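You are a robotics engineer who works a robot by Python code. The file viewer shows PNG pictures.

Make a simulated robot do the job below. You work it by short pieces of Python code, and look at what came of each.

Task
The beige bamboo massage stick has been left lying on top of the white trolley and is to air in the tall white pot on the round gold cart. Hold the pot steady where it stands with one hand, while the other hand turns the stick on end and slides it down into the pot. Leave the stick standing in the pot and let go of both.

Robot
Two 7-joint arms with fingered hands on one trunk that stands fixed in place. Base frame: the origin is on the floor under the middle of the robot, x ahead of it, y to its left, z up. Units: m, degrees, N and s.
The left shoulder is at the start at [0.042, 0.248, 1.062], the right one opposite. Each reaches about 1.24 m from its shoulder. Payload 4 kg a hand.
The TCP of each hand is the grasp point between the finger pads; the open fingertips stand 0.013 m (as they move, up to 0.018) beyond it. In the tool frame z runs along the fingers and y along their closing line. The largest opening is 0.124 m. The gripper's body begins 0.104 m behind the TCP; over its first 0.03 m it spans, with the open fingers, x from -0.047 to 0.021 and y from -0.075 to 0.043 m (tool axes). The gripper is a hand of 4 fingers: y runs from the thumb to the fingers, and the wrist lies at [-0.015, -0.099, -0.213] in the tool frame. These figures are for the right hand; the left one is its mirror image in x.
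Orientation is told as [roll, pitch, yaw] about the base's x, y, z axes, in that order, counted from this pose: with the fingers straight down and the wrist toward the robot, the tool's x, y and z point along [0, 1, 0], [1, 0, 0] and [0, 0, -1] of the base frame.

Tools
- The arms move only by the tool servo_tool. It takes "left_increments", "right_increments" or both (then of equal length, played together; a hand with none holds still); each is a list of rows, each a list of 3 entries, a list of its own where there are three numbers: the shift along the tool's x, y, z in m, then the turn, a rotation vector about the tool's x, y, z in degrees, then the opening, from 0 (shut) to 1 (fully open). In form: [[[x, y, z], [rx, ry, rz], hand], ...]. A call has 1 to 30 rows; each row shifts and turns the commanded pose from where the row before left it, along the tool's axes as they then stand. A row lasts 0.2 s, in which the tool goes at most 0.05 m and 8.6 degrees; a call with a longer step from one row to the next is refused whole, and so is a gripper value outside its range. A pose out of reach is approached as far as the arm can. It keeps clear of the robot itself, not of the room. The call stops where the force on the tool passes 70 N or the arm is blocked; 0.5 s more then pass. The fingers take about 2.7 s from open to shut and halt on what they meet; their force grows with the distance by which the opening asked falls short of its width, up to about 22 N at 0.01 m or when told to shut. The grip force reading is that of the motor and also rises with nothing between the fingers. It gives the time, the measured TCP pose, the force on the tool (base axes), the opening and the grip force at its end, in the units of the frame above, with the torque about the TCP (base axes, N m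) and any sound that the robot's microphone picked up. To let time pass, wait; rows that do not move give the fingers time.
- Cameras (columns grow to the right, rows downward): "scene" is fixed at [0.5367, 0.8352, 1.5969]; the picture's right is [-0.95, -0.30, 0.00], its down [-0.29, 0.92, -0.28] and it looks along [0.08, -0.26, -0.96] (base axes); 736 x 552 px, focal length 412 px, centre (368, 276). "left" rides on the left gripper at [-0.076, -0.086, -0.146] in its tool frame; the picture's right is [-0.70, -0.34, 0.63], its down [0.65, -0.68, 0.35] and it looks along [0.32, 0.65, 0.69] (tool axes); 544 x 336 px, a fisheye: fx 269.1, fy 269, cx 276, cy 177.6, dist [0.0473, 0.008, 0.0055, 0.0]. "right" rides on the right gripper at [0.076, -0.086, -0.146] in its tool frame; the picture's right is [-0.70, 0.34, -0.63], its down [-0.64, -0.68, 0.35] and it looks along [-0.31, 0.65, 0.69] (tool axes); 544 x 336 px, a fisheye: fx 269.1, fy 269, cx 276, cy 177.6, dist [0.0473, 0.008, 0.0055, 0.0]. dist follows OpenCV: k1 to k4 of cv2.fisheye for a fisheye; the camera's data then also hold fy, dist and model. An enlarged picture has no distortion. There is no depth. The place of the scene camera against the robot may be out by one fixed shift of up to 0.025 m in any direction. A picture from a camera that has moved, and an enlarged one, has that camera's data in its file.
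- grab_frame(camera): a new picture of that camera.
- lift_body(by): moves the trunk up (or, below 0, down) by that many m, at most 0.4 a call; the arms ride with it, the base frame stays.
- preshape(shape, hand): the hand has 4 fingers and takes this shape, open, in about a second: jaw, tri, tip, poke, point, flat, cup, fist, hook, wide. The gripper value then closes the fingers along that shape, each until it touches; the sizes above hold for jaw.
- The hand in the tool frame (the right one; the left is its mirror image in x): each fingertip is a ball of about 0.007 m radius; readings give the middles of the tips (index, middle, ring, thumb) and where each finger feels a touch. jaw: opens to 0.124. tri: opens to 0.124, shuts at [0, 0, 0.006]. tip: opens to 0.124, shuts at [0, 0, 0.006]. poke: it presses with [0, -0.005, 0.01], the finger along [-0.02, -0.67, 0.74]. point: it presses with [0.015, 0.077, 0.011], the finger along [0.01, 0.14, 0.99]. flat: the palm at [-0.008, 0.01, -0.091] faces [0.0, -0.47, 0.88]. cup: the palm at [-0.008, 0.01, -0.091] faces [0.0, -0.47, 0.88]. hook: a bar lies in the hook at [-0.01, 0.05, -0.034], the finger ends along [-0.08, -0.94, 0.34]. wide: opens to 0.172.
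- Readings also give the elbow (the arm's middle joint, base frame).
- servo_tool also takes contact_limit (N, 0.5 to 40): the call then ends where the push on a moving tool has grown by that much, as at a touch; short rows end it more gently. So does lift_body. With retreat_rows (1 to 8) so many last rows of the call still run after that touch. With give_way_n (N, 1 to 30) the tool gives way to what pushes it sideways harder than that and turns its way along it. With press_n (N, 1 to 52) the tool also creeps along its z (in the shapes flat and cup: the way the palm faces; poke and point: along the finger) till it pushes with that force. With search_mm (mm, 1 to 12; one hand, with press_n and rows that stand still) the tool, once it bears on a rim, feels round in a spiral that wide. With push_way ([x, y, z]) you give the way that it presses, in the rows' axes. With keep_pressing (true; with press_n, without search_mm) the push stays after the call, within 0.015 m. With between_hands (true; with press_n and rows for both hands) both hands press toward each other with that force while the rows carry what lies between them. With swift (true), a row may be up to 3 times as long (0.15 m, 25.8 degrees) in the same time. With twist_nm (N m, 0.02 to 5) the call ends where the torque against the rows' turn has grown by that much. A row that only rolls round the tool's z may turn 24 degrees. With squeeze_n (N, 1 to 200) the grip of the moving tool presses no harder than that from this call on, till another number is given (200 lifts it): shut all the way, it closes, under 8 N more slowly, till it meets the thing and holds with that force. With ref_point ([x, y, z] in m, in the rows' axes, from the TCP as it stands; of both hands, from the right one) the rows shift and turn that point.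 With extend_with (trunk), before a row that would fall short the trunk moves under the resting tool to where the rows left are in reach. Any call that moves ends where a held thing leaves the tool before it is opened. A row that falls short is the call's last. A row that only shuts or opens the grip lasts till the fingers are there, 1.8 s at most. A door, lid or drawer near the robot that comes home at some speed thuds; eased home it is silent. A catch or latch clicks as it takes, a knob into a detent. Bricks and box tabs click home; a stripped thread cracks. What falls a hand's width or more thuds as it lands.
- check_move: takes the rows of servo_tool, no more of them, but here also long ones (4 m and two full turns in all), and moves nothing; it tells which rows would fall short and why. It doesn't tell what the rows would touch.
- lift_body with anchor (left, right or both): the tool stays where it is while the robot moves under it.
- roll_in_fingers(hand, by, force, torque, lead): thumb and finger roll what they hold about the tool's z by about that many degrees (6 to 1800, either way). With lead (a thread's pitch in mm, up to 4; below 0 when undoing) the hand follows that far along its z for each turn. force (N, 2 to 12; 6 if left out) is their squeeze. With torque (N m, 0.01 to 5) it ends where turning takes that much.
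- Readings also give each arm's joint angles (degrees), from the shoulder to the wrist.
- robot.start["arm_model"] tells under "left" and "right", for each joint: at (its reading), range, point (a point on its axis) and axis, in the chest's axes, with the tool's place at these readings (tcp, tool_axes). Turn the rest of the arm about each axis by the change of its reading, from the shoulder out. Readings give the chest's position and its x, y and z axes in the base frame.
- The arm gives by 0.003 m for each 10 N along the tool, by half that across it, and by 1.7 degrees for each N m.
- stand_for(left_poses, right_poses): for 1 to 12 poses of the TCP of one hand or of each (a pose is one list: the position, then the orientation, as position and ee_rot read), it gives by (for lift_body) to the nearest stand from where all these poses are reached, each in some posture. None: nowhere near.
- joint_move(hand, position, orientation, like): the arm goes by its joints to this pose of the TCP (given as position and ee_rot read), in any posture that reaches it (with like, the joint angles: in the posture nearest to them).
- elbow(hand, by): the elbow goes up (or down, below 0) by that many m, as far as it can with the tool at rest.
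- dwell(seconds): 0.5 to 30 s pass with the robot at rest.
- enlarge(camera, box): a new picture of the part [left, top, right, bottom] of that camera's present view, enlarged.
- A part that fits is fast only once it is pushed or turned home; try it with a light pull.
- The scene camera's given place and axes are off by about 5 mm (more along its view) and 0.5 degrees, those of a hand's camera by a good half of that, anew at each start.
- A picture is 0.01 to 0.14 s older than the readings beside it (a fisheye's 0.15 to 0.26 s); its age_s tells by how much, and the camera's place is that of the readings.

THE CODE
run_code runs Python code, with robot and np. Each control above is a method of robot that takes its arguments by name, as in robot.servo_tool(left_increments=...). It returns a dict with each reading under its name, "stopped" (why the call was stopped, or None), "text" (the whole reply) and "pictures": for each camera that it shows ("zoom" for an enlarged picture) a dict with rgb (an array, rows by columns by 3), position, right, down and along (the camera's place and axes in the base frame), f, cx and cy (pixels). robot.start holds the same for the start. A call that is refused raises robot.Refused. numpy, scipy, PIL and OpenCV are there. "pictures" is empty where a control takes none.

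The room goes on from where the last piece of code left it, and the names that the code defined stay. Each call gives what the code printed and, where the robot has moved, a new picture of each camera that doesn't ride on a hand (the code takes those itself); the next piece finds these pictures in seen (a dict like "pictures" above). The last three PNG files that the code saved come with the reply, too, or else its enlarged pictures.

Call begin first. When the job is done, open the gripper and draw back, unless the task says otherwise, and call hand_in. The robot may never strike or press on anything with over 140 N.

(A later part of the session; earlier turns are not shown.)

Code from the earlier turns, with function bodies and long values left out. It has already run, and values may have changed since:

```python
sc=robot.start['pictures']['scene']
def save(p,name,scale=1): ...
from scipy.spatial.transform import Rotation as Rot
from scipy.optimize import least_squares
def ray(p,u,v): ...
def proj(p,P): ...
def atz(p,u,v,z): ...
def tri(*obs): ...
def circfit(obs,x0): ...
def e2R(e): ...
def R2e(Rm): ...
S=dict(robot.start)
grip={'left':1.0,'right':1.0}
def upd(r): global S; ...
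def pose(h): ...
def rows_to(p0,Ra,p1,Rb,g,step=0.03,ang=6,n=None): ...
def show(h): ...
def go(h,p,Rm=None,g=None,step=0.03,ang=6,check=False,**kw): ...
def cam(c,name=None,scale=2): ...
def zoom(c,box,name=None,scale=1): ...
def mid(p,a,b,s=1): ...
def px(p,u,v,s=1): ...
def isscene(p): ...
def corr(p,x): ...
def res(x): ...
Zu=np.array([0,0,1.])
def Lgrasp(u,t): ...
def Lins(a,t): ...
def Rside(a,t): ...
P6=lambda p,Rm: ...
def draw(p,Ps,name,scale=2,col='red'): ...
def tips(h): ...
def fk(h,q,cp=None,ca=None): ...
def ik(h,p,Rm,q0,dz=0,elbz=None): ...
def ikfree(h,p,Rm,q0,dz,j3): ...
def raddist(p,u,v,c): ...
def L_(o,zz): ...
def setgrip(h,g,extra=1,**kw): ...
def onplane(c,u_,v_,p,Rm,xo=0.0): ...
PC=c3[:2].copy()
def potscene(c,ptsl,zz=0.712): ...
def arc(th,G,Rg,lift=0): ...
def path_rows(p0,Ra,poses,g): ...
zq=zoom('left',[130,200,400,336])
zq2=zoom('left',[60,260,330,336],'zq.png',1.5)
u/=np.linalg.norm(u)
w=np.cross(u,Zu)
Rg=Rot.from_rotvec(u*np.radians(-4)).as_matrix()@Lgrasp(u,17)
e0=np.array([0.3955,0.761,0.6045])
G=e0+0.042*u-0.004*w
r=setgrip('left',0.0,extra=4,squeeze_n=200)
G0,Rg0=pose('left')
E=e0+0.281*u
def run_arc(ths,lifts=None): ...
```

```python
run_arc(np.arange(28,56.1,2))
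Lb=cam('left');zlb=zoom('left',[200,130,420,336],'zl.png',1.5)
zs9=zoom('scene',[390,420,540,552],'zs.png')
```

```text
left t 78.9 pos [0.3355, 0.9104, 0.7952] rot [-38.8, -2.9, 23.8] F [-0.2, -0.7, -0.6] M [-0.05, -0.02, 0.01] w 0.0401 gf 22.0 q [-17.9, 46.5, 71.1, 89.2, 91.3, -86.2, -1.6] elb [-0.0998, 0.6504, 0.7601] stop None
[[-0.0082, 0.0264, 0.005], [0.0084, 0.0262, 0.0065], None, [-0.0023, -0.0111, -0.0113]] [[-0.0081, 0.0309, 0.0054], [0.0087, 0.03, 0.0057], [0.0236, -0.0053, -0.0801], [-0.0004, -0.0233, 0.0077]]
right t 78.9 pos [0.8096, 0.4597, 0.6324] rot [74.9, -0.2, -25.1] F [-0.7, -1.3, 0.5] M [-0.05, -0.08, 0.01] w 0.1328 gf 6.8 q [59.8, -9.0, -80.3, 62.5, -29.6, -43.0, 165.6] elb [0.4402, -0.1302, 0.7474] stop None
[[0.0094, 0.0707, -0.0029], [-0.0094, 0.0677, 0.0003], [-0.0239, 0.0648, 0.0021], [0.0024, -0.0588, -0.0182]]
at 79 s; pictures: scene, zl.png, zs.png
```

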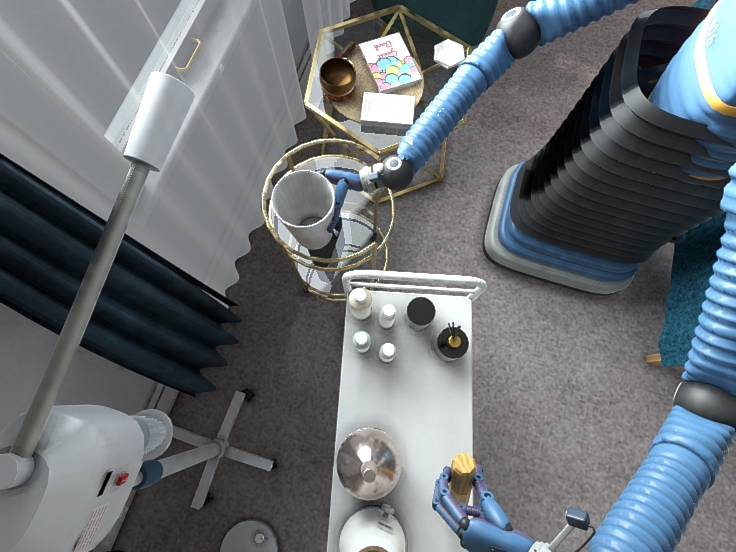

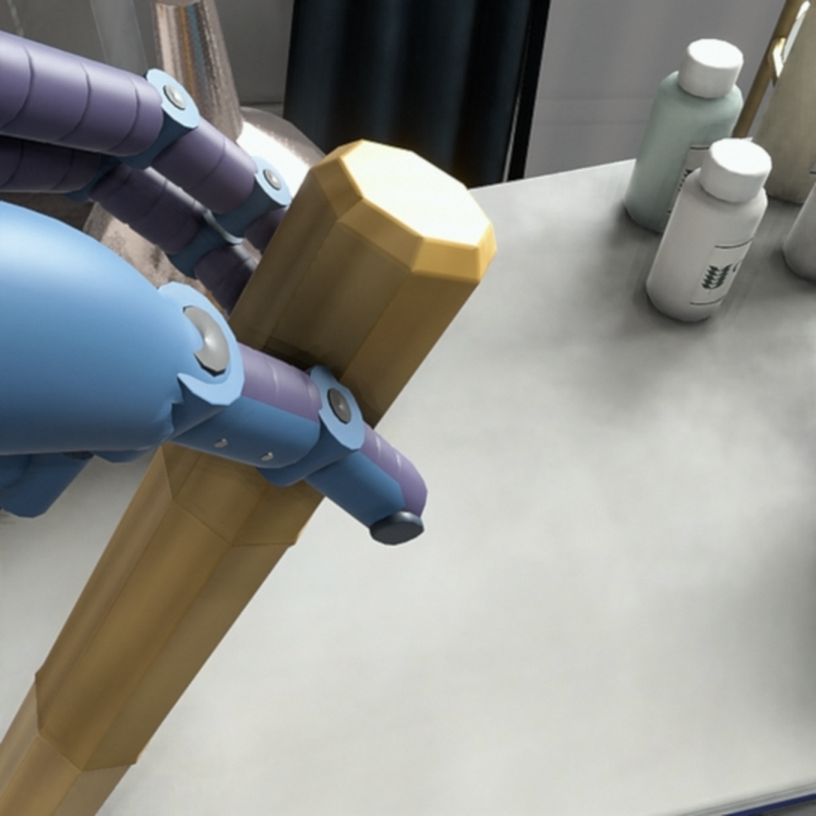

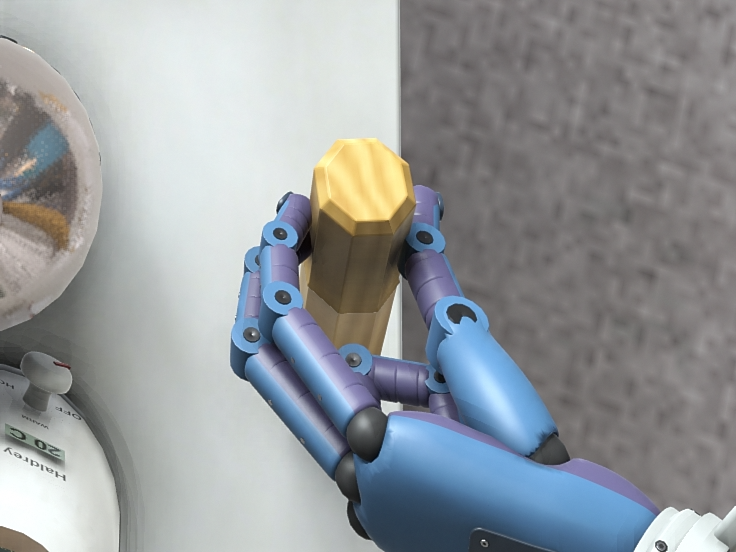

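```python
def inhand(c,a0,b0,a2,b2,s=1.5,D0=0.0412,D2=0.0425):
    p,Rm=pose('left');out=[]
    for a,b,D in ((a0,b0,D0),(a2,b2,D2)):
        o,an=mid(c,a,b,s);oo,d=ray(*o);out.append(oo+d*D/2/np.sin(an/2))
    d=out[1]-out[0];print('len',np.linalg.norm(d),'dir base',d/np.linalg.norm(d),'tool',Rm.T@d/np.linalg.norm(d),'top tool',Rm.T@(out[0]-p));return out
inhand(zlb,(310,168),(481,281),(36,675),(137,763))
run_arc(np.arange(58,76.1,2))
zlb=zoom('left',[190,140,430,336],'zl.png',1.5)
```

```text
len 0.21138411644872213 dir base [-0.2483  0.4508 -0.8574] tool [ 0.9347 -0.0886  0.3443] top tool [-0.034   0.0111 -0.0081]
left t 81.3 pos [0.3079, 0.9849, 0.8221] rot [-58.9, -1.4, 24.6] F [-0.1, 0.6, -2.4] M [-0.03, 0.03, 0.0] w 0.0401 gf 22.3 q [-12.2, 53.1, 73.3, 66.8, 103.4, -95.4, -2.2] elb [-0.0489, 0.6843, 0.789] stop None
[[-0.0082, 0.0267, 0.0044], [0.0091, 0.0259, 0.0049], None, [-0.0022, -0.0108, -0.011]] [[-0.0081, 0.0309, 0.0054], [0.0087, 0.03, 0.0057], [0.0236, -0.0053, -0.0801], [-0.0004, -0.0233, 0.0077]]
right t 81.3 pos [0.8096, 0.4597, 0.6325] rot [74.8, -0.1, -25.1] F [-0.6, -2.1, 0.8] M [-0.02, -0.04, 0.01] w 0.1327 gf 6.9 q [59.7, -8.9, -80.3, 62.6, -29.5, -43.0, 165.5] elb [0.4427, -0.136, 0.7452] stop None
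[[0.0087, 0.0703, -0.0027], [-0.0085, 0.0684, 0.0004], [-0.0243, 0.0651, 0.0018], [0.0027, -0.0595, -0.0183]]
at 81 s; pictures: scene, zl.png
```

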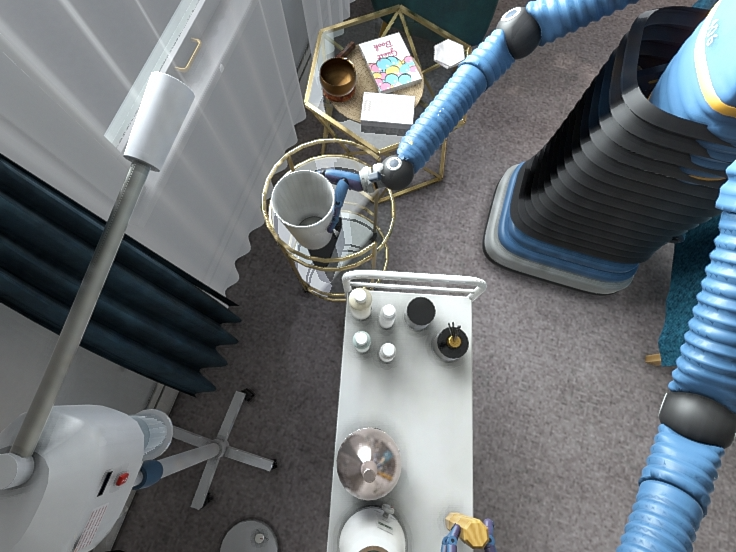

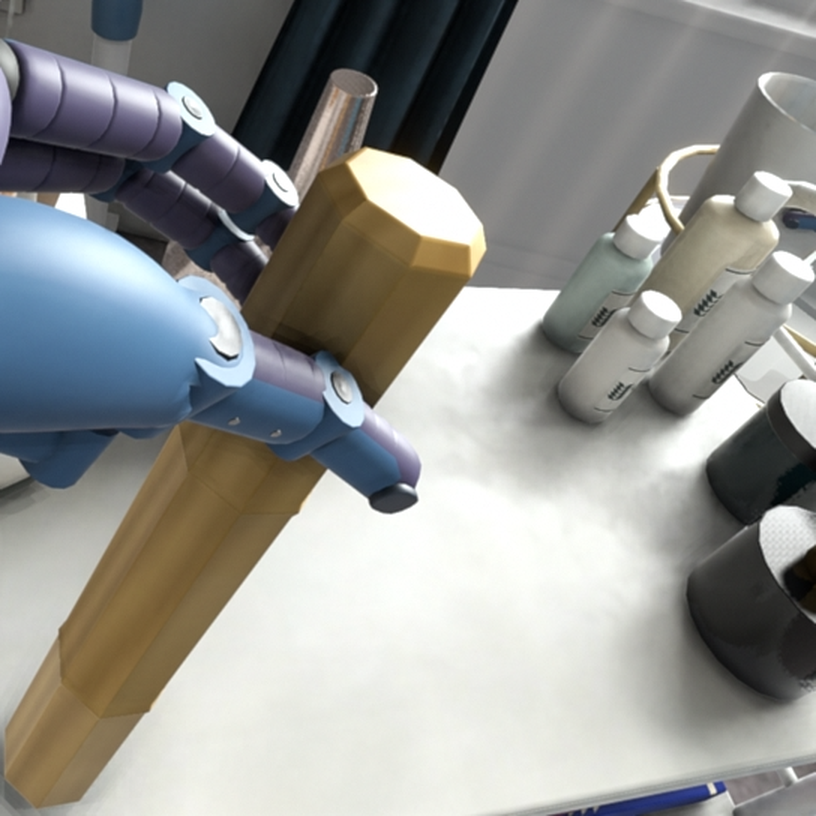

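```python
o=inhand(zlb,(315,177),(470,274),(59,634),(150,711))
st=np.array([0.935,-0.085,0.344]);st/=np.linalg.norm(st)
def Lup(a,st):
    # tool orientation with the stick direction st (tool axes) straight down and tool z heading a
    h=np.array([0,0,1.])-st[2]*st;h/=np.linalg.norm(h)
    T=np.c_[st,np.cross(h,st),h]
    H=np.array([np.cos(np.radians(a)),np.sin(np.radians(a)),0])
    B=np.c_[-Zu,np.cross(H,-Zu),H]
    return B@T.T
p,Rm=pose('left');print(np.degrees(np.arctan2(Rm[1,2],Rm[0,2])))
r=go('left',p+[0.005,0.005,0.035],Lup(-62,st),step=0.006,ang=2)
r=upd(robot.dwell(seconds=1.0));show('left');print(r.get('left_touch'))
zlb=zoom('left',[190,140,430,336],'zl.png',1.5)
```

```text
len 0.21575899717311087 dir base [-0.1349  0.1576 -0.9783] tool [ 0.9392 -0.0809  0.3337] top tool [-0.0338  0.0107 -0.0067]
-64.55561117846386
left t 83.0 pos [0.3131, 0.9882, 0.8571] rot [-69.7, -4.8, 26.3] F [0.3, -0.2, -1.3] M [-0.02, 0.02, 0.01] w 0.0396 gf 21.8 q [-8.4, 53.3, 74.1, 63.7, 109.8, -95.7, 2.0] elb [-0.0299, 0.6851, 0.7874] stop None
left t 84.0 pos [0.3134, 0.988, 0.857] rot [-69.7, -5.1, 26.2] F [-0.2, 0.1, -2.9] M [-0.02, 0.05, 0.0] w 0.0396 gf 22.4 q [-8.2, 53.2, 74.1, 63.7, 109.9, -95.7, 1.8] elb [-0.034, 0.683, 0.7867] stop None
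[[-0.0076, 0.0258, 0.0051], [0.0092, 0.0256, 0.006], None, [-0.0021, -0.0102, -0.0109]]
at 84 s; pictures: scene, zl.png
```

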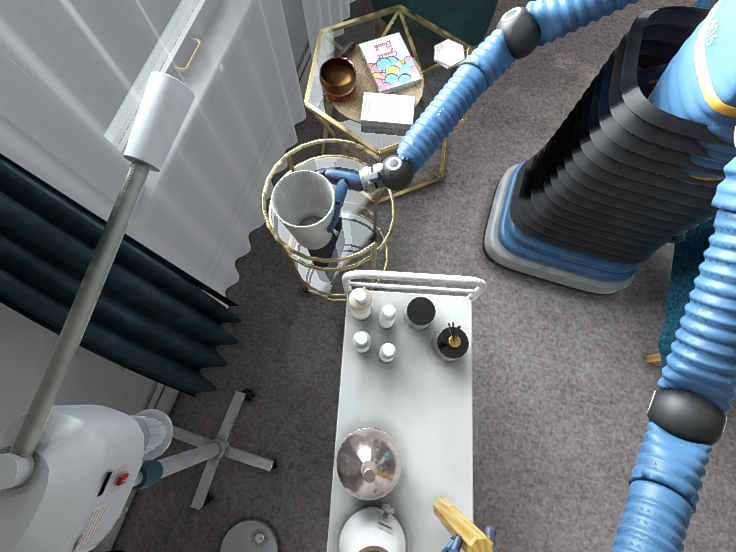

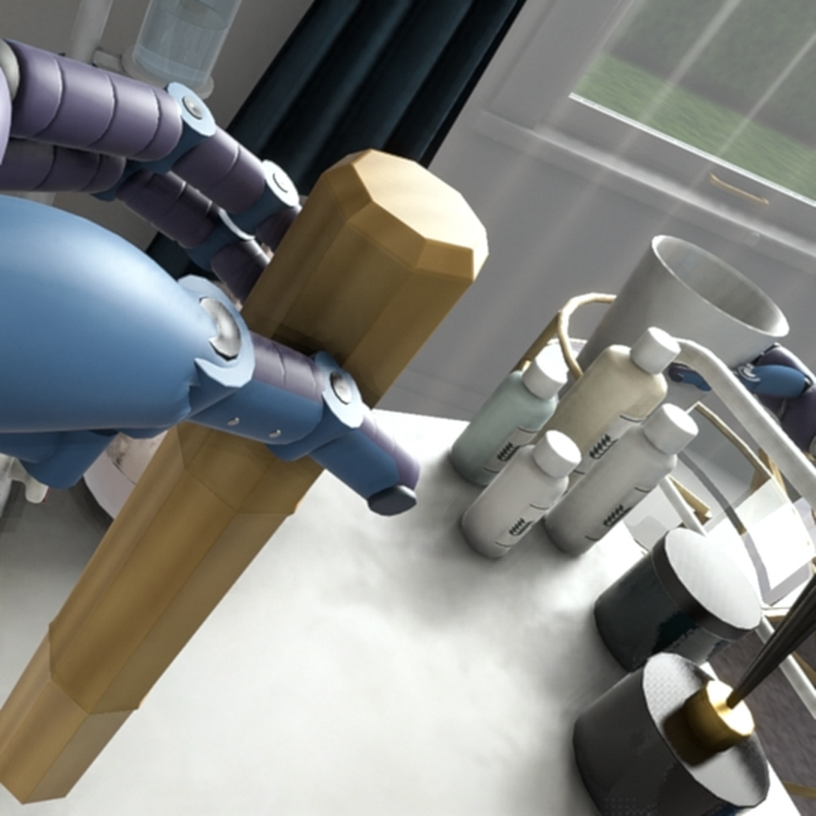

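```python
r=go('left',[0.355,0.91,0.92],Lup(-55,st),step=0.02,ang=3)
r=go('left',[0.40,0.87,1.09],Lup(-45,st),step=0.022,ang=3);print(r.get('left_touch'))
r=upd(robot.elbow(hand='left',by=0.12));show('left');print(r.get('left_touch'));show('right');print(r.get('right_touch'))
p,Rm=pose('left')
PC2=PC+np.array([-0.0053,0.005])
poses=[(p+(np.r_[PC2,1.07]-p)*k/10,Lup(-45+15*k/10,st)) for k in range(1,11)]+[(np.r_[PC2,1.07-0.032*k],Lup(-30,st)) for k in range(1,11)]
print(robot.check_move(left_increments=path_rows(p,Rm,poses,0.0))['text'])
zlb=zoom('left',[190,140,430,336],'zl.png',1.5)
```

```text
left t 85.6 pos [0.3533, 0.9102, 0.9216] rot [-70.3, -4.6, 33.1] F [-0.6, 0.2, -2.2] M [0.02, 0.05, 0.0] w 0.04 gf 21.4 q [-8.9, 46.9, 75.4, 85.7, 105.7, -85.3, 19.1] elb [-0.0504, 0.6492, 0.7423] stop None
left t 88.0 pos [0.4014, 0.8684, 1.0887] rot [-69.6, -5.1, 43.2] F [0.7, 0.0, -1.6] M [-0.05, 0.01, 0.0] w 0.042 gf 21.6 q [-10.5, 54.5, 78.6, 98.1, 97.6, -76.3, 41.8] elb [-0.0451, 0.6923, 0.8025] stop None
[[-0.0086, 0.0261, 0.0048], [0.0074, 0.0263, 0.0056], None, [-0.0022, -0.0113, -0.011]]
left t 90.2 pos [0.4011, 0.868, 1.0886] rot [-69.6, -5.1, 43.2] F [0.1, 0.6, -1.3] M [-0.03, 0.02, -0.03] w 0.0392 gf 22.4 q [-48.9, 56.7, 89.8, 98.1, 119.9, -54.1, 33.5] elb [-0.1744, 0.7021, 0.9248] stop None
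[[-0.0076, 0.0267, 0.0045], [0.0084, 0.0257, 0.006], None, [-0.0034, -0.0114, -0.011]]
right t 90.2 pos [0.8097, 0.4598, 0.6324] rot [75.0, -0.1, -25.0] F [-0.7, -0.4, 1.2] M [-0.05, -0.08, 0.0] w 0.1326 gf 6.7 q [59.6, -9.1, -80.3, 62.2, -29.7, -42.7, 165.8] elb [0.4376, -0.1323, 0.7461] stop None
[[0.009, 0.0708, -0.0031], [-0.0088, 0.068, 0.0004], [-0.0241, 0.0649, 0.0014], [0.0015, -0.0591, -0.0184]]
every row is in reach
left fingertips at the last pose, as now bent (base frame): [[0.839, 0.489, 0.758], [0.834, 0.492, 0.742], [0.741, 0.505, 0.754], [0.81, 0.443, 0.745]]
at 90 s; pictures: scene, zl.png
```

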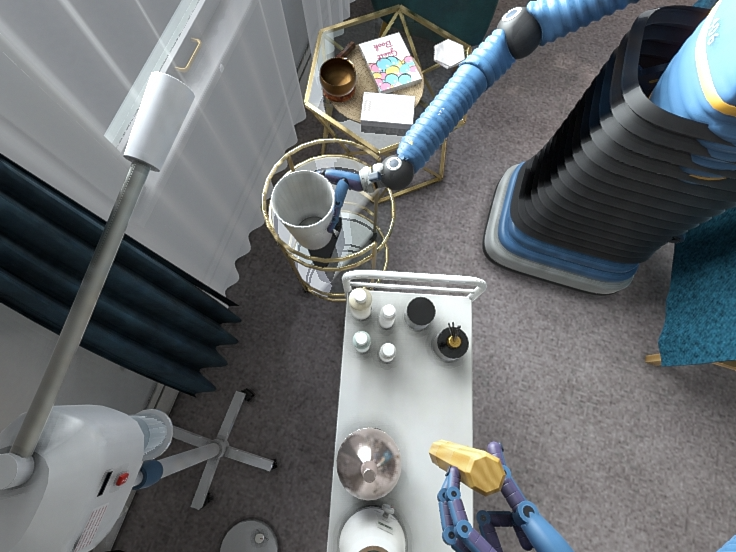

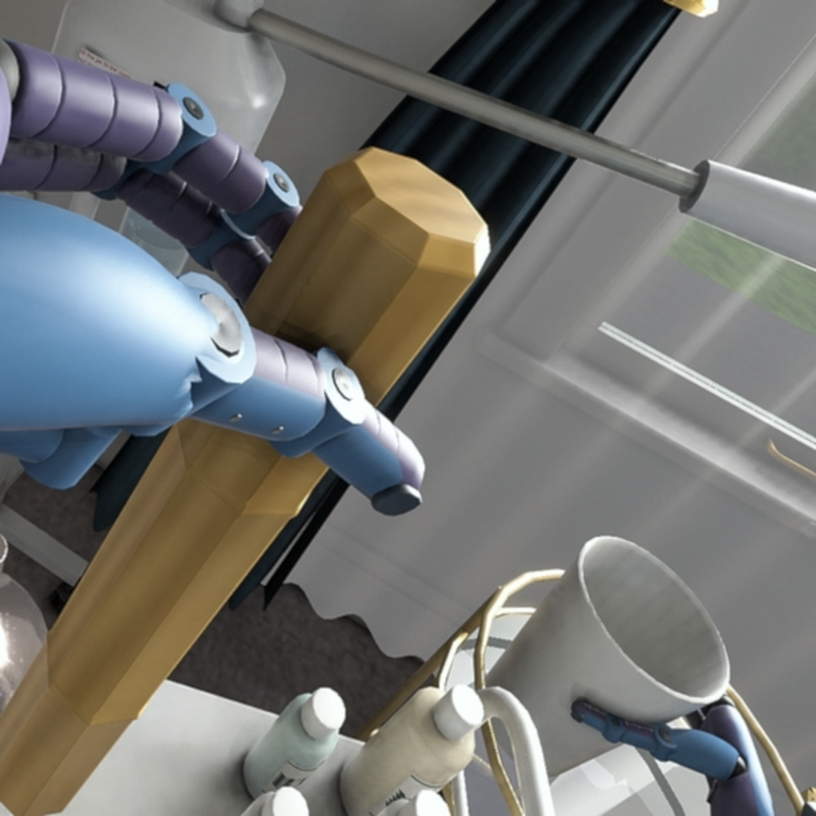

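```python
print('nozzle base',tri(px(zlb,693,187,1.5),(sc,141,160)))
r=go('left',[0.60,0.66,1.08],Lup(-38,st),step=0.022,ang=3)
r=go('left',[0.765,0.49,1.04],Lup(-30,st),step=0.02,ang=3);print(r.get('left_touch'));show('right');print(r.get('right_touch'))
upd(robot.dwell(seconds=0.5))
zlb=zoom('left',[170,150,430,336],'zl.png',1.5)
R5=cam('right','r.png')
zs10=zoom('scene',[220,60,480,300],'zs.png')
```

```text
nozzle base (array([0.9851, 0.6077, 1.0246]), [np.float64(0.002333487811183148), np.float64(0.0023334878111830456)])
left t 93.3 pos [0.6021, 0.661, 1.0805] rot [-69.6, -4.7, 50.1] F [0.3, -0.5, -2.1] M [0.0, -0.02, -0.02] w 0.0383 gf 22.4 q [-44.6, 69.5, 73.7, 118.9, 71.8, -35.9, 88.7] elb [-0.074, 0.7448, 0.9602] stop None
left t 96.1 pos [0.7646, 0.4922, 1.0395] rot [-69.9, -5.1, 58.7] F [0.4, 0.2, -2.3] M [-0.06, 0.0, 0.05] w 0.0382 gf 22.2 q [-41.8, 96.4, 52.7, 121.8, 21.2, -46.4, 152.0] elb [0.1224, 0.761, 1.1003] stop None
[[-0.009, 0.0256, 0.0049], [0.0075, 0.0258, 0.0054], None, [-0.0027, -0.0112, -0.0113]]
right t 96.1 pos [0.8109, 0.4601, 0.6327] rot [74.9, -0.2, -25.0] F [1.3, -2.0, 0.5] M [-0.04, -0.06, -0.02] w 0.1322 gf 6.7 q [59.8, -9.0, -80.5, 62.5, -29.7, -43.1, 165.8] elb [0.4385, -0.1282, 0.7445] stop None
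[[0.0082, 0.07, -0.0026], [-0.0092, 0.068, 0.0023], [-0.024, 0.0648, 0.0016], [0.0018, -0.0598, -0.0177]]
at 97 s; pictures: scene, zl.png, r.png, zs.png
```

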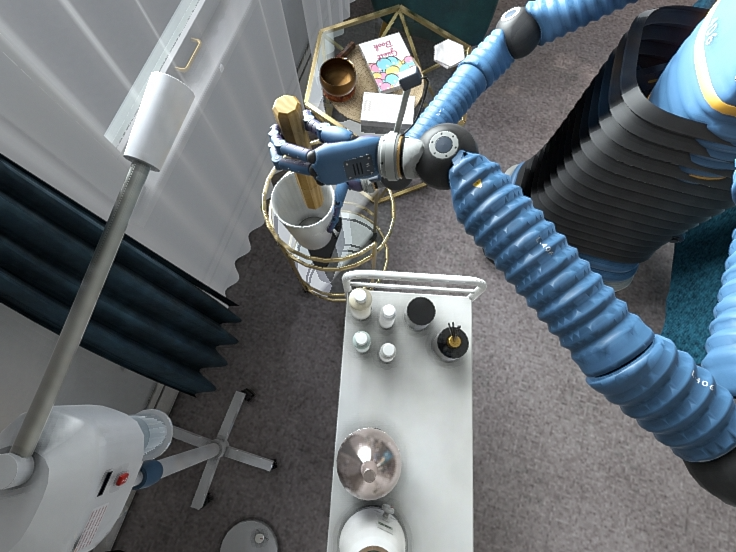

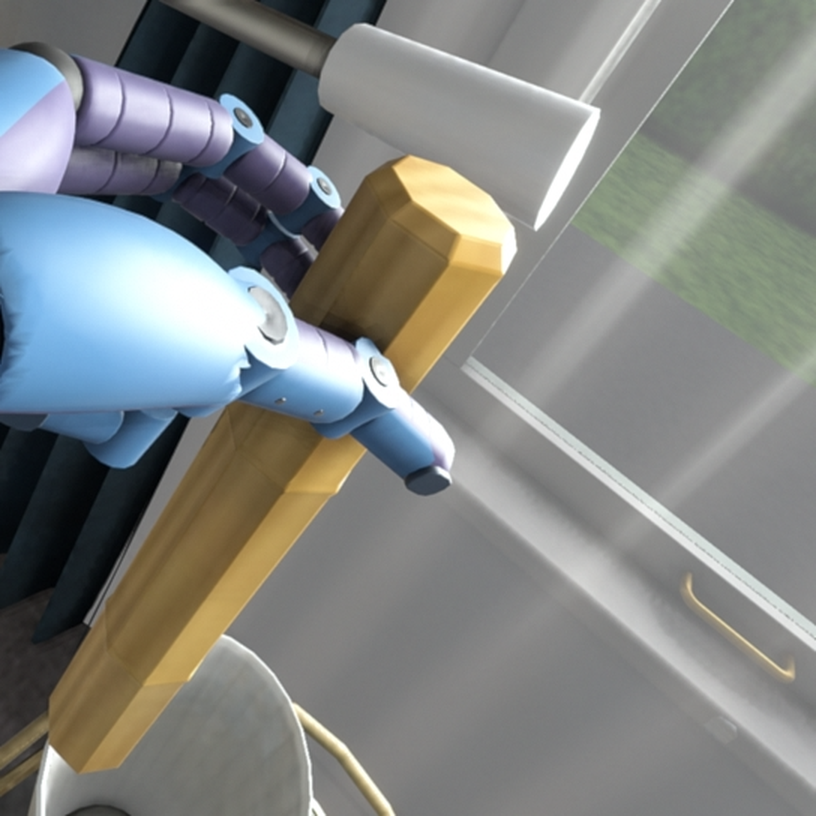

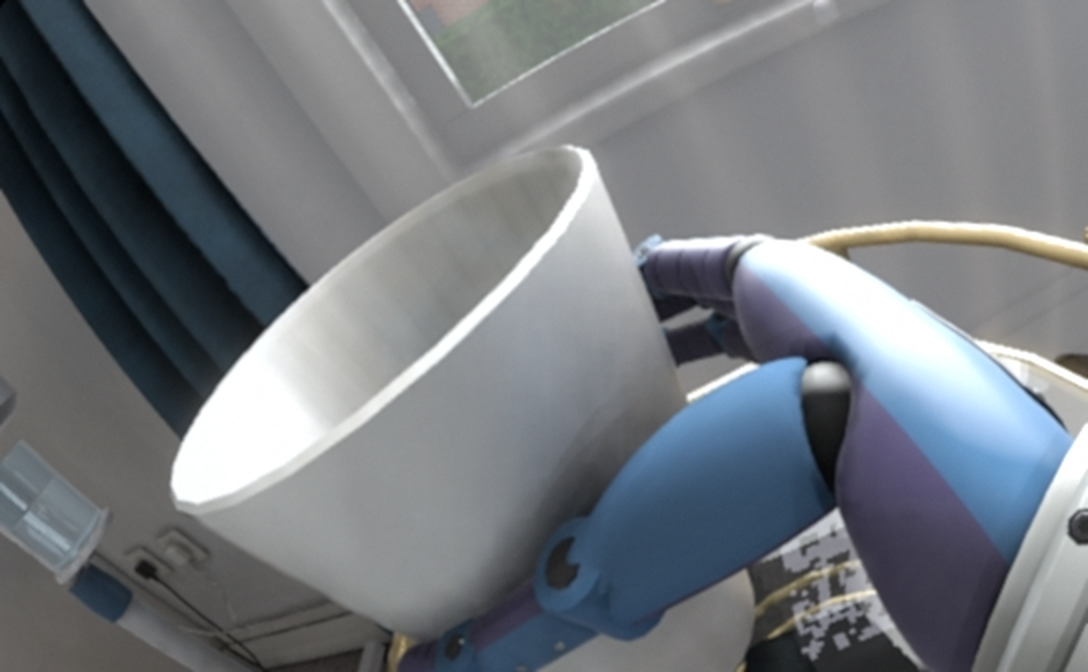

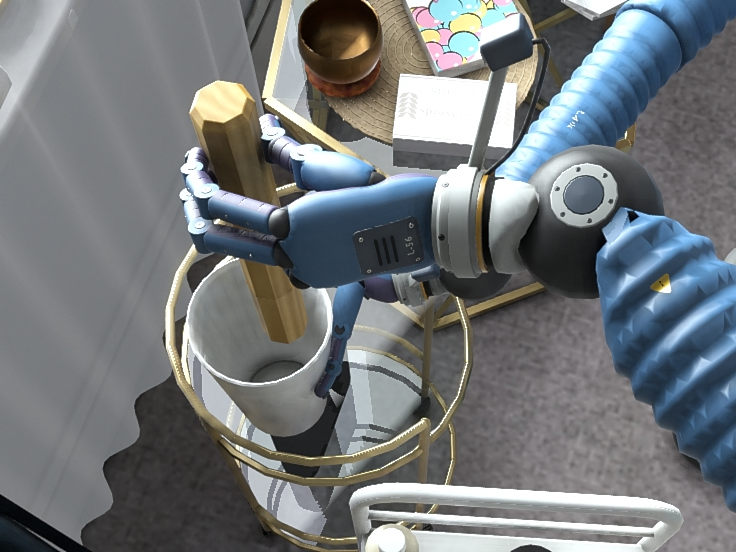

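```python
o=inhand(zlb,(364,178),(503,275),(90,626),(190,679));print(o)
top=tri(mid(zlb,(364,178),(503,275),1.5)[0],(zs10,223,105));print('top',top)
n2=tri(mid(zlb,(90,626),(190,679),1.5)[0],mid(zs10,(252,297),(303,287))[0]);print('node2',n2)
bot=tri(mid(zlb,(48,722),(123,762),1.5)[0],mid(zs10,(266,331),(308,324))[0]);print('bot',bot)
d=bot[0]-top[0];print(np.linalg.norm(d),d/np.linalg.norm(d))
rimR5=[(a/2,b/2) for a,b in [(171,485),(182,510),(225,503),(330,437),(430,358),(530,262),(597,172),(575,146),(480,176),(350,255),(220,385)]]
P=np.array([atz(R5,a,b,0.7123)[:2] for a,b in rimR5]);print(least_squares(lambda x:np.hypot(*(P-x).T)-0.0747,[.82,.45]).x,PC2)
p,Rm=pose('left');print(Rm.T@(top[0]-p),Rm.T@(bot[0]-p))
```

```text
len 0.2112471864409252 dir base [-0.0644  0.0231 -0.9977] tool [ 0.9551 -0.1023  0.2781] top tool [-0.0348  0.0101 -0.0075]
[array([0.7734, 0.4942, 1.077 ]), array([0.7598, 0.4991, 0.8662])]
top (array([0.7692, 0.489 , 1.0844]), [np.float64(0.006210856247150916), np.float64(0.006210856247150741)])
node2 (array([0.7598, 0.4981, 0.8707]), [np.float64(0.002012042399892329), np.float64(0.0020120423998922017)])
bot (array([0.7583, 0.4973, 0.7997]), [np.float64(0.004633114004058878), np.float64(0.004633114004058699)])
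0.28500078663438816 [-0.0383  0.0289 -0.9988]
[0.8138 0.4634] [0.814  0.4629]
[-0.0419  0.0041 -0.011 ] [ 0.2291 -0.0198  0.0737]
at 97 s; pictures: none, as the robot has not moved
```

```python
st=np.array([0.951,-0.095,0.292]);st/=np.linalg.norm(st)
bt=np.array([0.234,-0.0205,0.0755])
PC2=np.array([0.814,0.463])
def tcp_for(zb,a=-30,dxy=(0,0)):
    Rm=Lup(a,st);return np.r_[PC2+np.array(dxy),zb]-Rm@bt,Rm
r=go('left',*tcp_for(0.76),step=0.015,ang=2)
r=go('left',*tcp_for(0.67),step=0.005,contact_limit=4);print(r.get('left_touch'));show('right');print(r.get('right_touch'))
zlb=zoom('left',[170,150,430,336],'zl.png',1.5)
R5=cam('right','r.png')
zs10=zoom('scene',[220,60,480,300],'zs.png')
```

```text
left t 98.6 pos [0.809, 0.4632, 1.0062] rot [-72.7, -5.3, 58.0] F [-0.6, -0.3, -2.7] M [0.0, -0.01, -0.02] w 0.0382 gf 21.8 q [-48.6, 102.9, 53.0, 118.1, 9.9, -45.1, 166.0] elb [0.1797, 0.7475, 1.1147] stop None
left t 102.4 pos [0.8092, 0.4625, 0.9274] rot [-72.0, -5.5, 58.2] F [0.2, -0.3, -2.6] M [-0.01, -0.02, -0.02] w 0.0384 gf 22.2 q [-64.3, 102.9, 61.4, 117.3, 0.2, -46.3, 171.7] elb [0.1882, 0.7514, 1.0828] stop None
[[-0.0085, 0.0264, 0.0053], [0.0091, 0.0267, 0.0045], None, [-0.0028, -0.0101, -0.0105]]
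right t 102.4 pos [0.8102, 0.4593, 0.6332] rot [74.9, 0.1, -25.1] F [-0.1, -0.4, -4.5] M [0.04, -0.02, -0.04] w 0.1313 gf 7.1 q [60.0, -8.9, -80.4, 62.8, -29.3, -43.2, 165.5] elb [0.4404, -0.1335, 0.7446] stop None
[[0.0079, 0.0675, -0.0023], [-0.0097, 0.067, 0.0018], [-0.0242, 0.0641, 0.0013], [0.0014, -0.0606, -0.0156]]
at 102 s; pictures: scene, zl.png, r.png, zs.png
```

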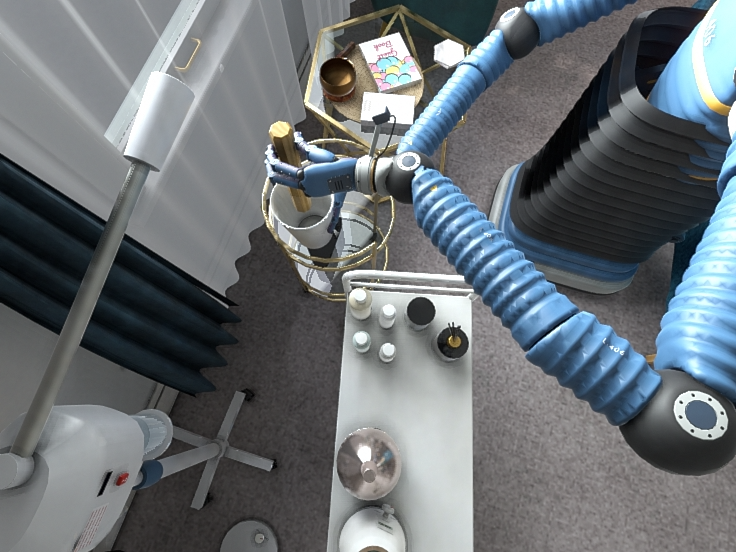

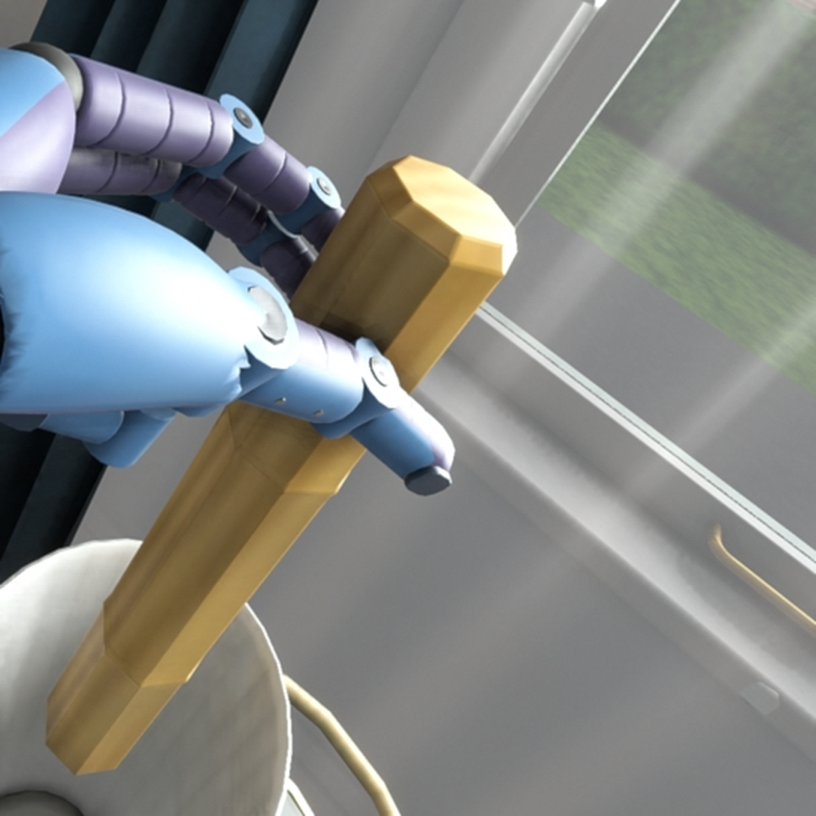

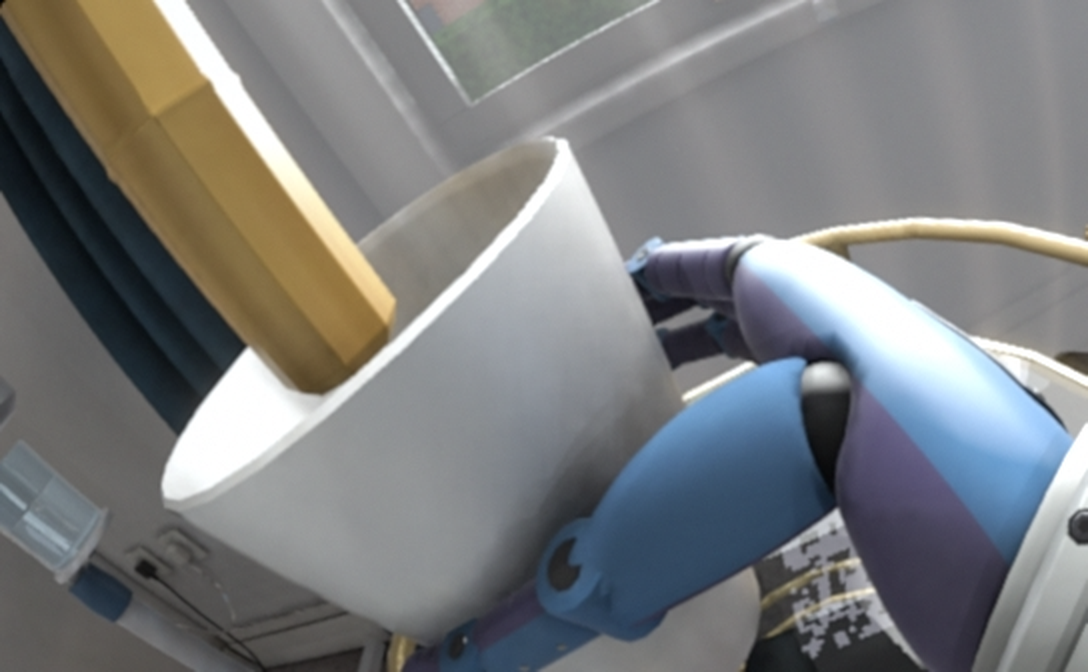

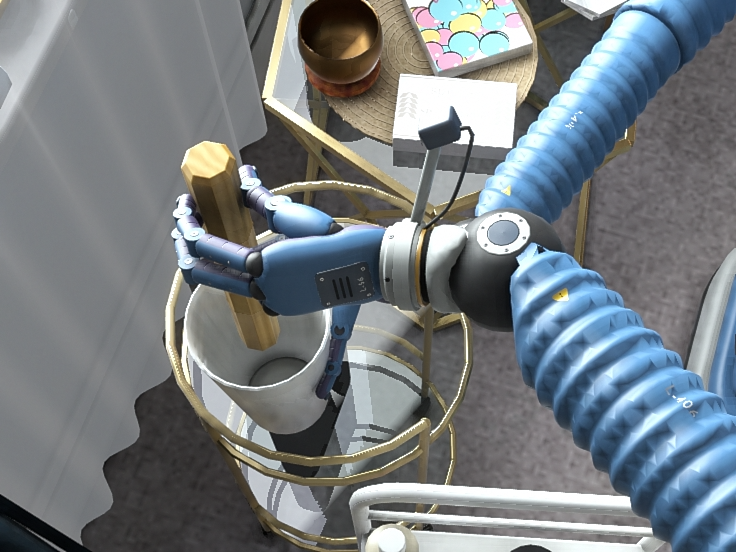

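```python
print(r['text'])
ql=np.array(S['left_joint angles'])
def ikj(h,p,Rm,q0,idx,val,dz=0):
    cp=np.array(S['chest position'])+[0,0,dz]
    def f(q):
        a,B,J=fk(h,q,cp)
        return np.r_[(a-p)*100,Rot.from_matrix(B@Rm.T).as_rotvec()*30,(q[idx]-val)*0.2]
    s=least_squares(f,q0,method='lm');a,B,J=fk(h,s.x,cp)
    return s.x,s.cost,J
for a in (-30,-45):
  for zb in (0.68,0.60,0.51):
    q=ql.copy();print('heading',a,'zb',zb)
    for j1 in (-64,-40,-20,0,20,40):
        q,c,J=ikj('left',*tcp_for(zb,a),q,0,j1);print('  ',q.round(),round(c,3),J[3].round(2),J[5].round(2))
```

```text
clock: 102.4
left_position: [0.8092, 0.4625, 0.9274]
left_ee_rot: [-72.0, -5.5, 58.2]
left_force: [0.2, -0.3, -2.6]
left_moment: [-0.01, -0.02, -0.02]
left_gripper_width: 0.0384
left_grip_force: 22.2
left_shape: tri
left_fingertips: [[-0.0083, 0.0307, 0.0058], [0.0084, 0.03, 0.0055], [0.0236, -0.0053, -0.0801], [0.0002, -0.0251, 0.0076]]
left_touch: [[-0.0085, 0.0264, 0.0053], [0.0091, 0.0267, 0.0045], -, [-0.0028, -0.0101, -0.0105]]
left_joint angles: [-64.3, 102.9, 61.4, 117.3, 0.2, -46.3, 171.7]
left_elbow: [0.1882, 0.7514, 1.0828]
left hand out of reach, approached as far as the arm can: row 17 (row 17: joint 1, 7 at its end (1 is at the shoulder); short by 0.006 m and 1.0 degrees)
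right_position: [0.8102, 0.4593, 0.6332]
right_ee_rot: [74.9, 0.1, -25.1]
right_force: [-0.1, -0.4, -4.5]
right_moment: [0.04, -0.02, -0.04]
right_gripper_width: 0.1313
right_grip_force: 7.1
right_shape: wide
right_fingertips: [[0.0066, 0.0725, 0.0026], [-0.0094, 0.0726, 0.0018], [-0.0245, 0.0701, 0.0015], [-0.0009, -0.0701, 0.0003]]
right_touch: [[0.0079, 0.0675, -0.0023], [-0.0097, 0.067, 0.0018], [-0.0242, 0.0641, 0.0013], [0.0014, -0.0606, -0.0156]]
right_joint angles: [60.0, -8.9, -80.4, 62.8, -29.3, -43.2, 165.5]
right_elbow: [0.4404, -0.1335, 0.7446]
left joints allow a turn about the tool's z of: [20.0, -30.0]
trunk travel left (down, up): [-0.225, 0.253]
chest position: [0.0084, 0.0059, 1.0629]
chest axes: [[0.9869, -0.0009, -0.1616], [-0.0001, 1.0, -0.0058], [0.1616, 0.0057, 0.9868]]
heading -30 zb 0.68
   [-64. 103.  60. 116.  -2. -46. 175.] 0.0 [0.19 0.75 1.08] [0.58 0.48 0.97]
   [-40. 111.  30. 116.  -7. -46. 190.] 0.0 [0.22 0.73 1.16] [0.58 0.48 0.97]
   [-27. 136.  -0. 117. -15. -51. 226.] 1.081 [0.29 0.61 1.34] [0.58 0.49 0.97]
   [-24. 133.  -0. 117. -14. -49. 223.] 13.621 [0.27 0.63 1.34] [0.57 0.49 0.98]
   [-22. 130.  -0. 118. -13. -46. 218.] 40.05 [0.25 0.65 1.33] [0.56 0.5  1.  ]
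   [-18. 126.  -0. 119. -11. -43. 212.] 79.965 [0.21 0.67 1.31] [0.55 0.51 1.01]
heading -30 zb 0.6
   [-64. 107.  49. 114. -14. -48. 189.] 0.0 [0.22 0.74 1.09] [0.58 0.48 0.89]
   [-40. 126.  12. 114. -19. -54. 217.] 0.0 [0.3  0.67 1.23] [0.58 0.48 0.89]
   [-36. 138.  -0. 115. -19. -57. 232.] 5.727 [0.34 0.6  1.3 ] [0.57 0.49 0.9 ]
   [-33. 136.  -0. 115. -19. -54. 229.] 25.508 [0.32 0.61 1.31] [0.57 0.49 0.91]
   [-31. 133.  -0. 116. -19. -51. 225.] 59.259 [0.3  0.63 1.31] [0.56 0.5  0.93]
   [-28. 129.  -0. 117. -18. -48. 221.] 106.685 [0.27 0.65 1.3 ] [0.55 0.51 0.94]
heading -30 zb 0.51
   [-64. 115.  36. 109. -25. -53. 206.] 0.0 [0.28 0.71 1.1 ] [0.58 0.48 0.8 ]
   [-49. 143.  -0. 110. -21. -65. 240.] 1.671 [0.41 0.56 1.25] [0.58 0.48 0.8 ]
   [-47. 142.  -0. 111. -22. -63. 238.] 15.761 [0.4  0.57 1.26] [0.57 0.49 0.82]
   [-44. 140.  -0. 112. -22. -60. 236.] 44.131 [0.39 0.58 1.27] [0.57 0.49 0.83]
   [-42. 138.  -0. 113. -22. -58. 234.] 86.682 [0.37 0.6  1.27] [0.57 0.5  0.85]
   [-39. 136.  -0. 114. -22. -55. 231.] 143.266 [0.35 0.61 1.28] [0.56 0.5  0.86]
heading -45 zb 0.68
   [-64. 101.  60. 111.  -7. -23. 176.] 0.0 [0.17 0.75 1.08] [0.59 0.54 0.97]
   [-40. 107.  31. 111. -21. -25. 196.] 0.0 [0.19 0.74 1.14] [0.59 0.54 0.97]
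   [-26. 129.  -0. 111. -40. -38. 237.] 0.803 [0.26 0.65 1.31] [0.59 0.54 0.97]
   [-23. 127.  -0. 112. -38. -35. 233.] 12.411 [0.24 0.67 1.3 ] [0.58 0.55 0.98]
   [-20. 123.  -0. 114. -36. -31. 227.] 37.535 [0.21 0.69 1.29] [0.57 0.55 0.99]
   [-13. 114.  -0. 116. -28. -25. 211.] 75.185 [0.16 0.73 1.24] [0.55 0.56 1.01]
heading -45 zb 0.6
   [-64. 104.  50. 108. -30. -27. 198.] 0.0 [0.2  0.75 1.08] [0.59 0.54 0.89]
   [-40. 119.  14. 108. -41. -38. 226.] 0.0 [0.26 0.7  1.2 ] [0.59 0.54 0.89]
   [-35. 132.  -0. 109. -43. -46. 240.] 5.142 [0.31 0.64 1.28] [0.59 0.55 0.9 ]
   [-32. 129.  -0. 111. -42. -42. 237.] 24.052 [0.29 0.65 1.28] [0.58 0.55 0.91]
   [-29. 126.  -0. 112. -41. -39. 233.] 56.618 [0.26 0.67 1.28] [0.57 0.55 0.93]
   [-25. 121.  -0. 114. -39. -34. 227.] 102.262 [0.22 0.7  1.26] [0.56 0.56 0.94]
heading -45 zb 0.51
   [-64. 112.  37. 104. -46. -36. 219.] 0.0 [0.26 0.72 1.09] [0.59 0.54 0.8 ]
   [-48. 137.  -0. 104. -44. -56. 247.] 1.504 [0.39 0.6  1.23] [0.59 0.54 0.8 ]
   [-46. 136.  -0. 106. -44. -54. 245.] 15.123 [0.37 0.61 1.24] [0.59 0.55 0.82]
   [-43. 134.  -0. 107. -44. -51. 243.] 42.844 [0.35 0.62 1.25] [0.58 0.55 0.83]
   [-41. 132.  -0. 108. -44. -47. 240.] 84.529 [0.33 0.64 1.25] [0.57 0.55 0.85]
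   [-38. 129.  -0. 110. -44. -44. 237.] 139.94 [0.31 0.65 1.25] [0.57 0.55 0.86]
at 102 s; pictures: none, as the robot has not moved
```

```python
def nudge(h,d,n=2,**kw):
    p,Rm=pose(h)
    r=upd(robot.servo_tool(**{h+'_increments':[[(Rm.T@np.array(d)/n).tolist(),[0,0,0],grip[h]]]*n+[[[0,0,0],[0,0,0],grip[h]]]*3},**kw));show(h);print(r.get(h+'_touch'));return r
print(grip)
r=nudge('right',[0,0,-0.002])
def potrim():
    c=zoom('scene',[255,125,425,255],'zs.png');return c
R6=cam('right','r.png');c=potrim()
```

```text
{'left': 0.0, 'right': 0.74}
right t 103.5 pos [0.8111, 0.4579, 0.6321] rot [74.9, 0.0, -25.1] F [-0.8, -1.8, -0.2] M [-0.01, -0.03, -0.03] w 0.1313 gf 7.2 q [59.9, -9.0, -80.4, 62.7, -29.5, -43.2, 165.6] elb [0.4403, -0.1296, 0.7425] stop None
[[0.0072, 0.0683, -0.0025], [-0.0085, 0.0668, 0.001], [-0.0243, 0.0638, 0.0021], [0.0018, -0.0603, -0.0157]]
at 104 s; pictures: scene, r.png, zs.png
```

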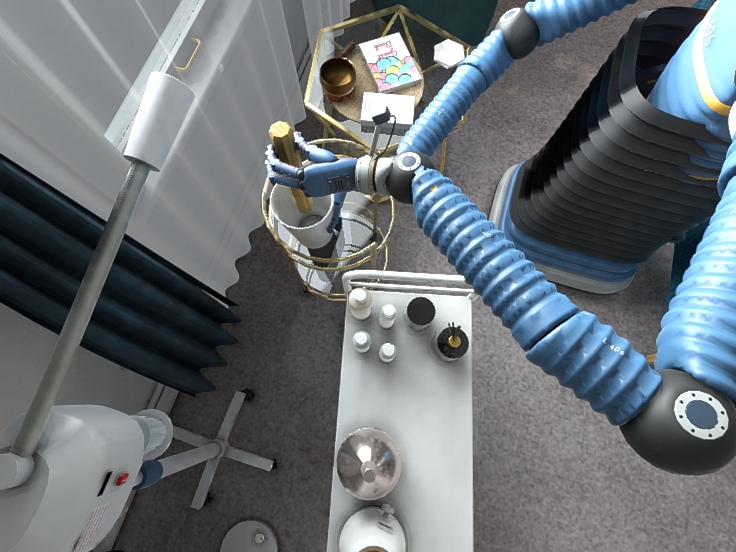

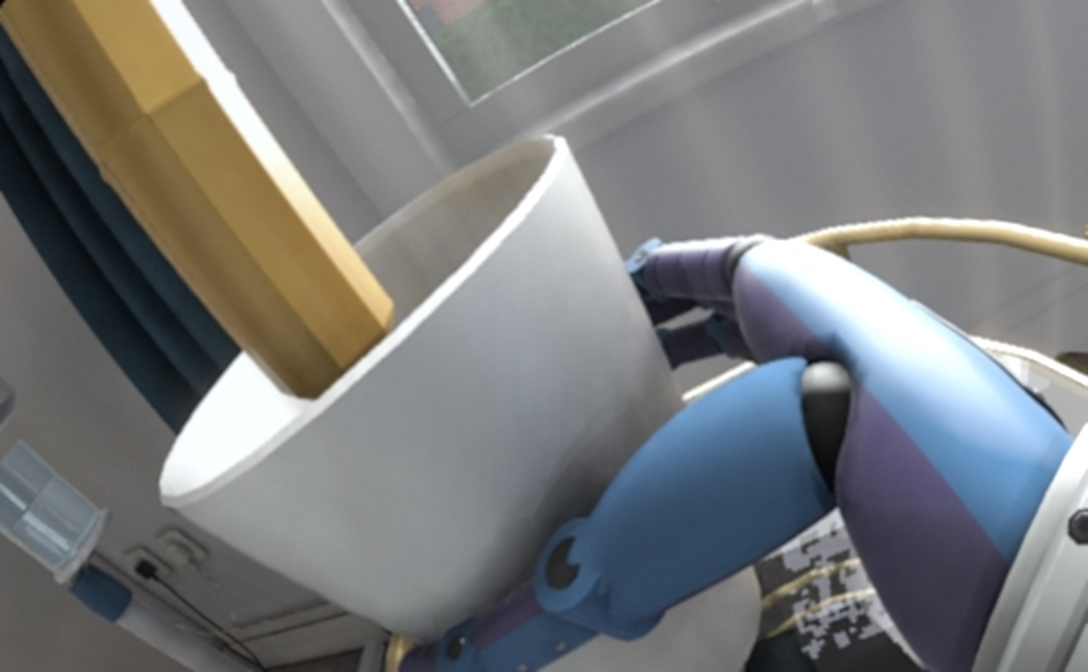

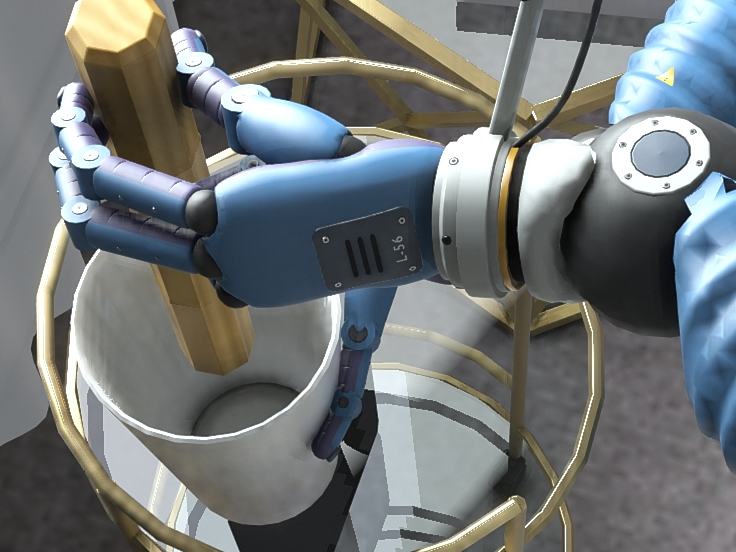

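```python
r=nudge('right',[-0.0018,-0.0040,-0.002],n=4)
R6=cam('right','r.png');c=potrim()
```

```text
right t 105.0 pos [0.8089, 0.4537, 0.6285] rot [74.9, 0.2, -25.1] F [0.0, -0.7, -1.0] M [0.07, 0.07, -0.01] w 0.1323 gf 7.0 q [59.6, -8.4, -80.2, 63.4, -29.6, -43.2, 165.4] elb [0.4397, -0.1362, 0.7403] stop None
[[0.0083, 0.0678, -0.002], [-0.0087, 0.0668, 0.0021], [-0.0256, 0.0653, 0.0022], [0.0007, -0.0585, -0.016]]
at 105 s; pictures: scene, r.png, zs.png
```

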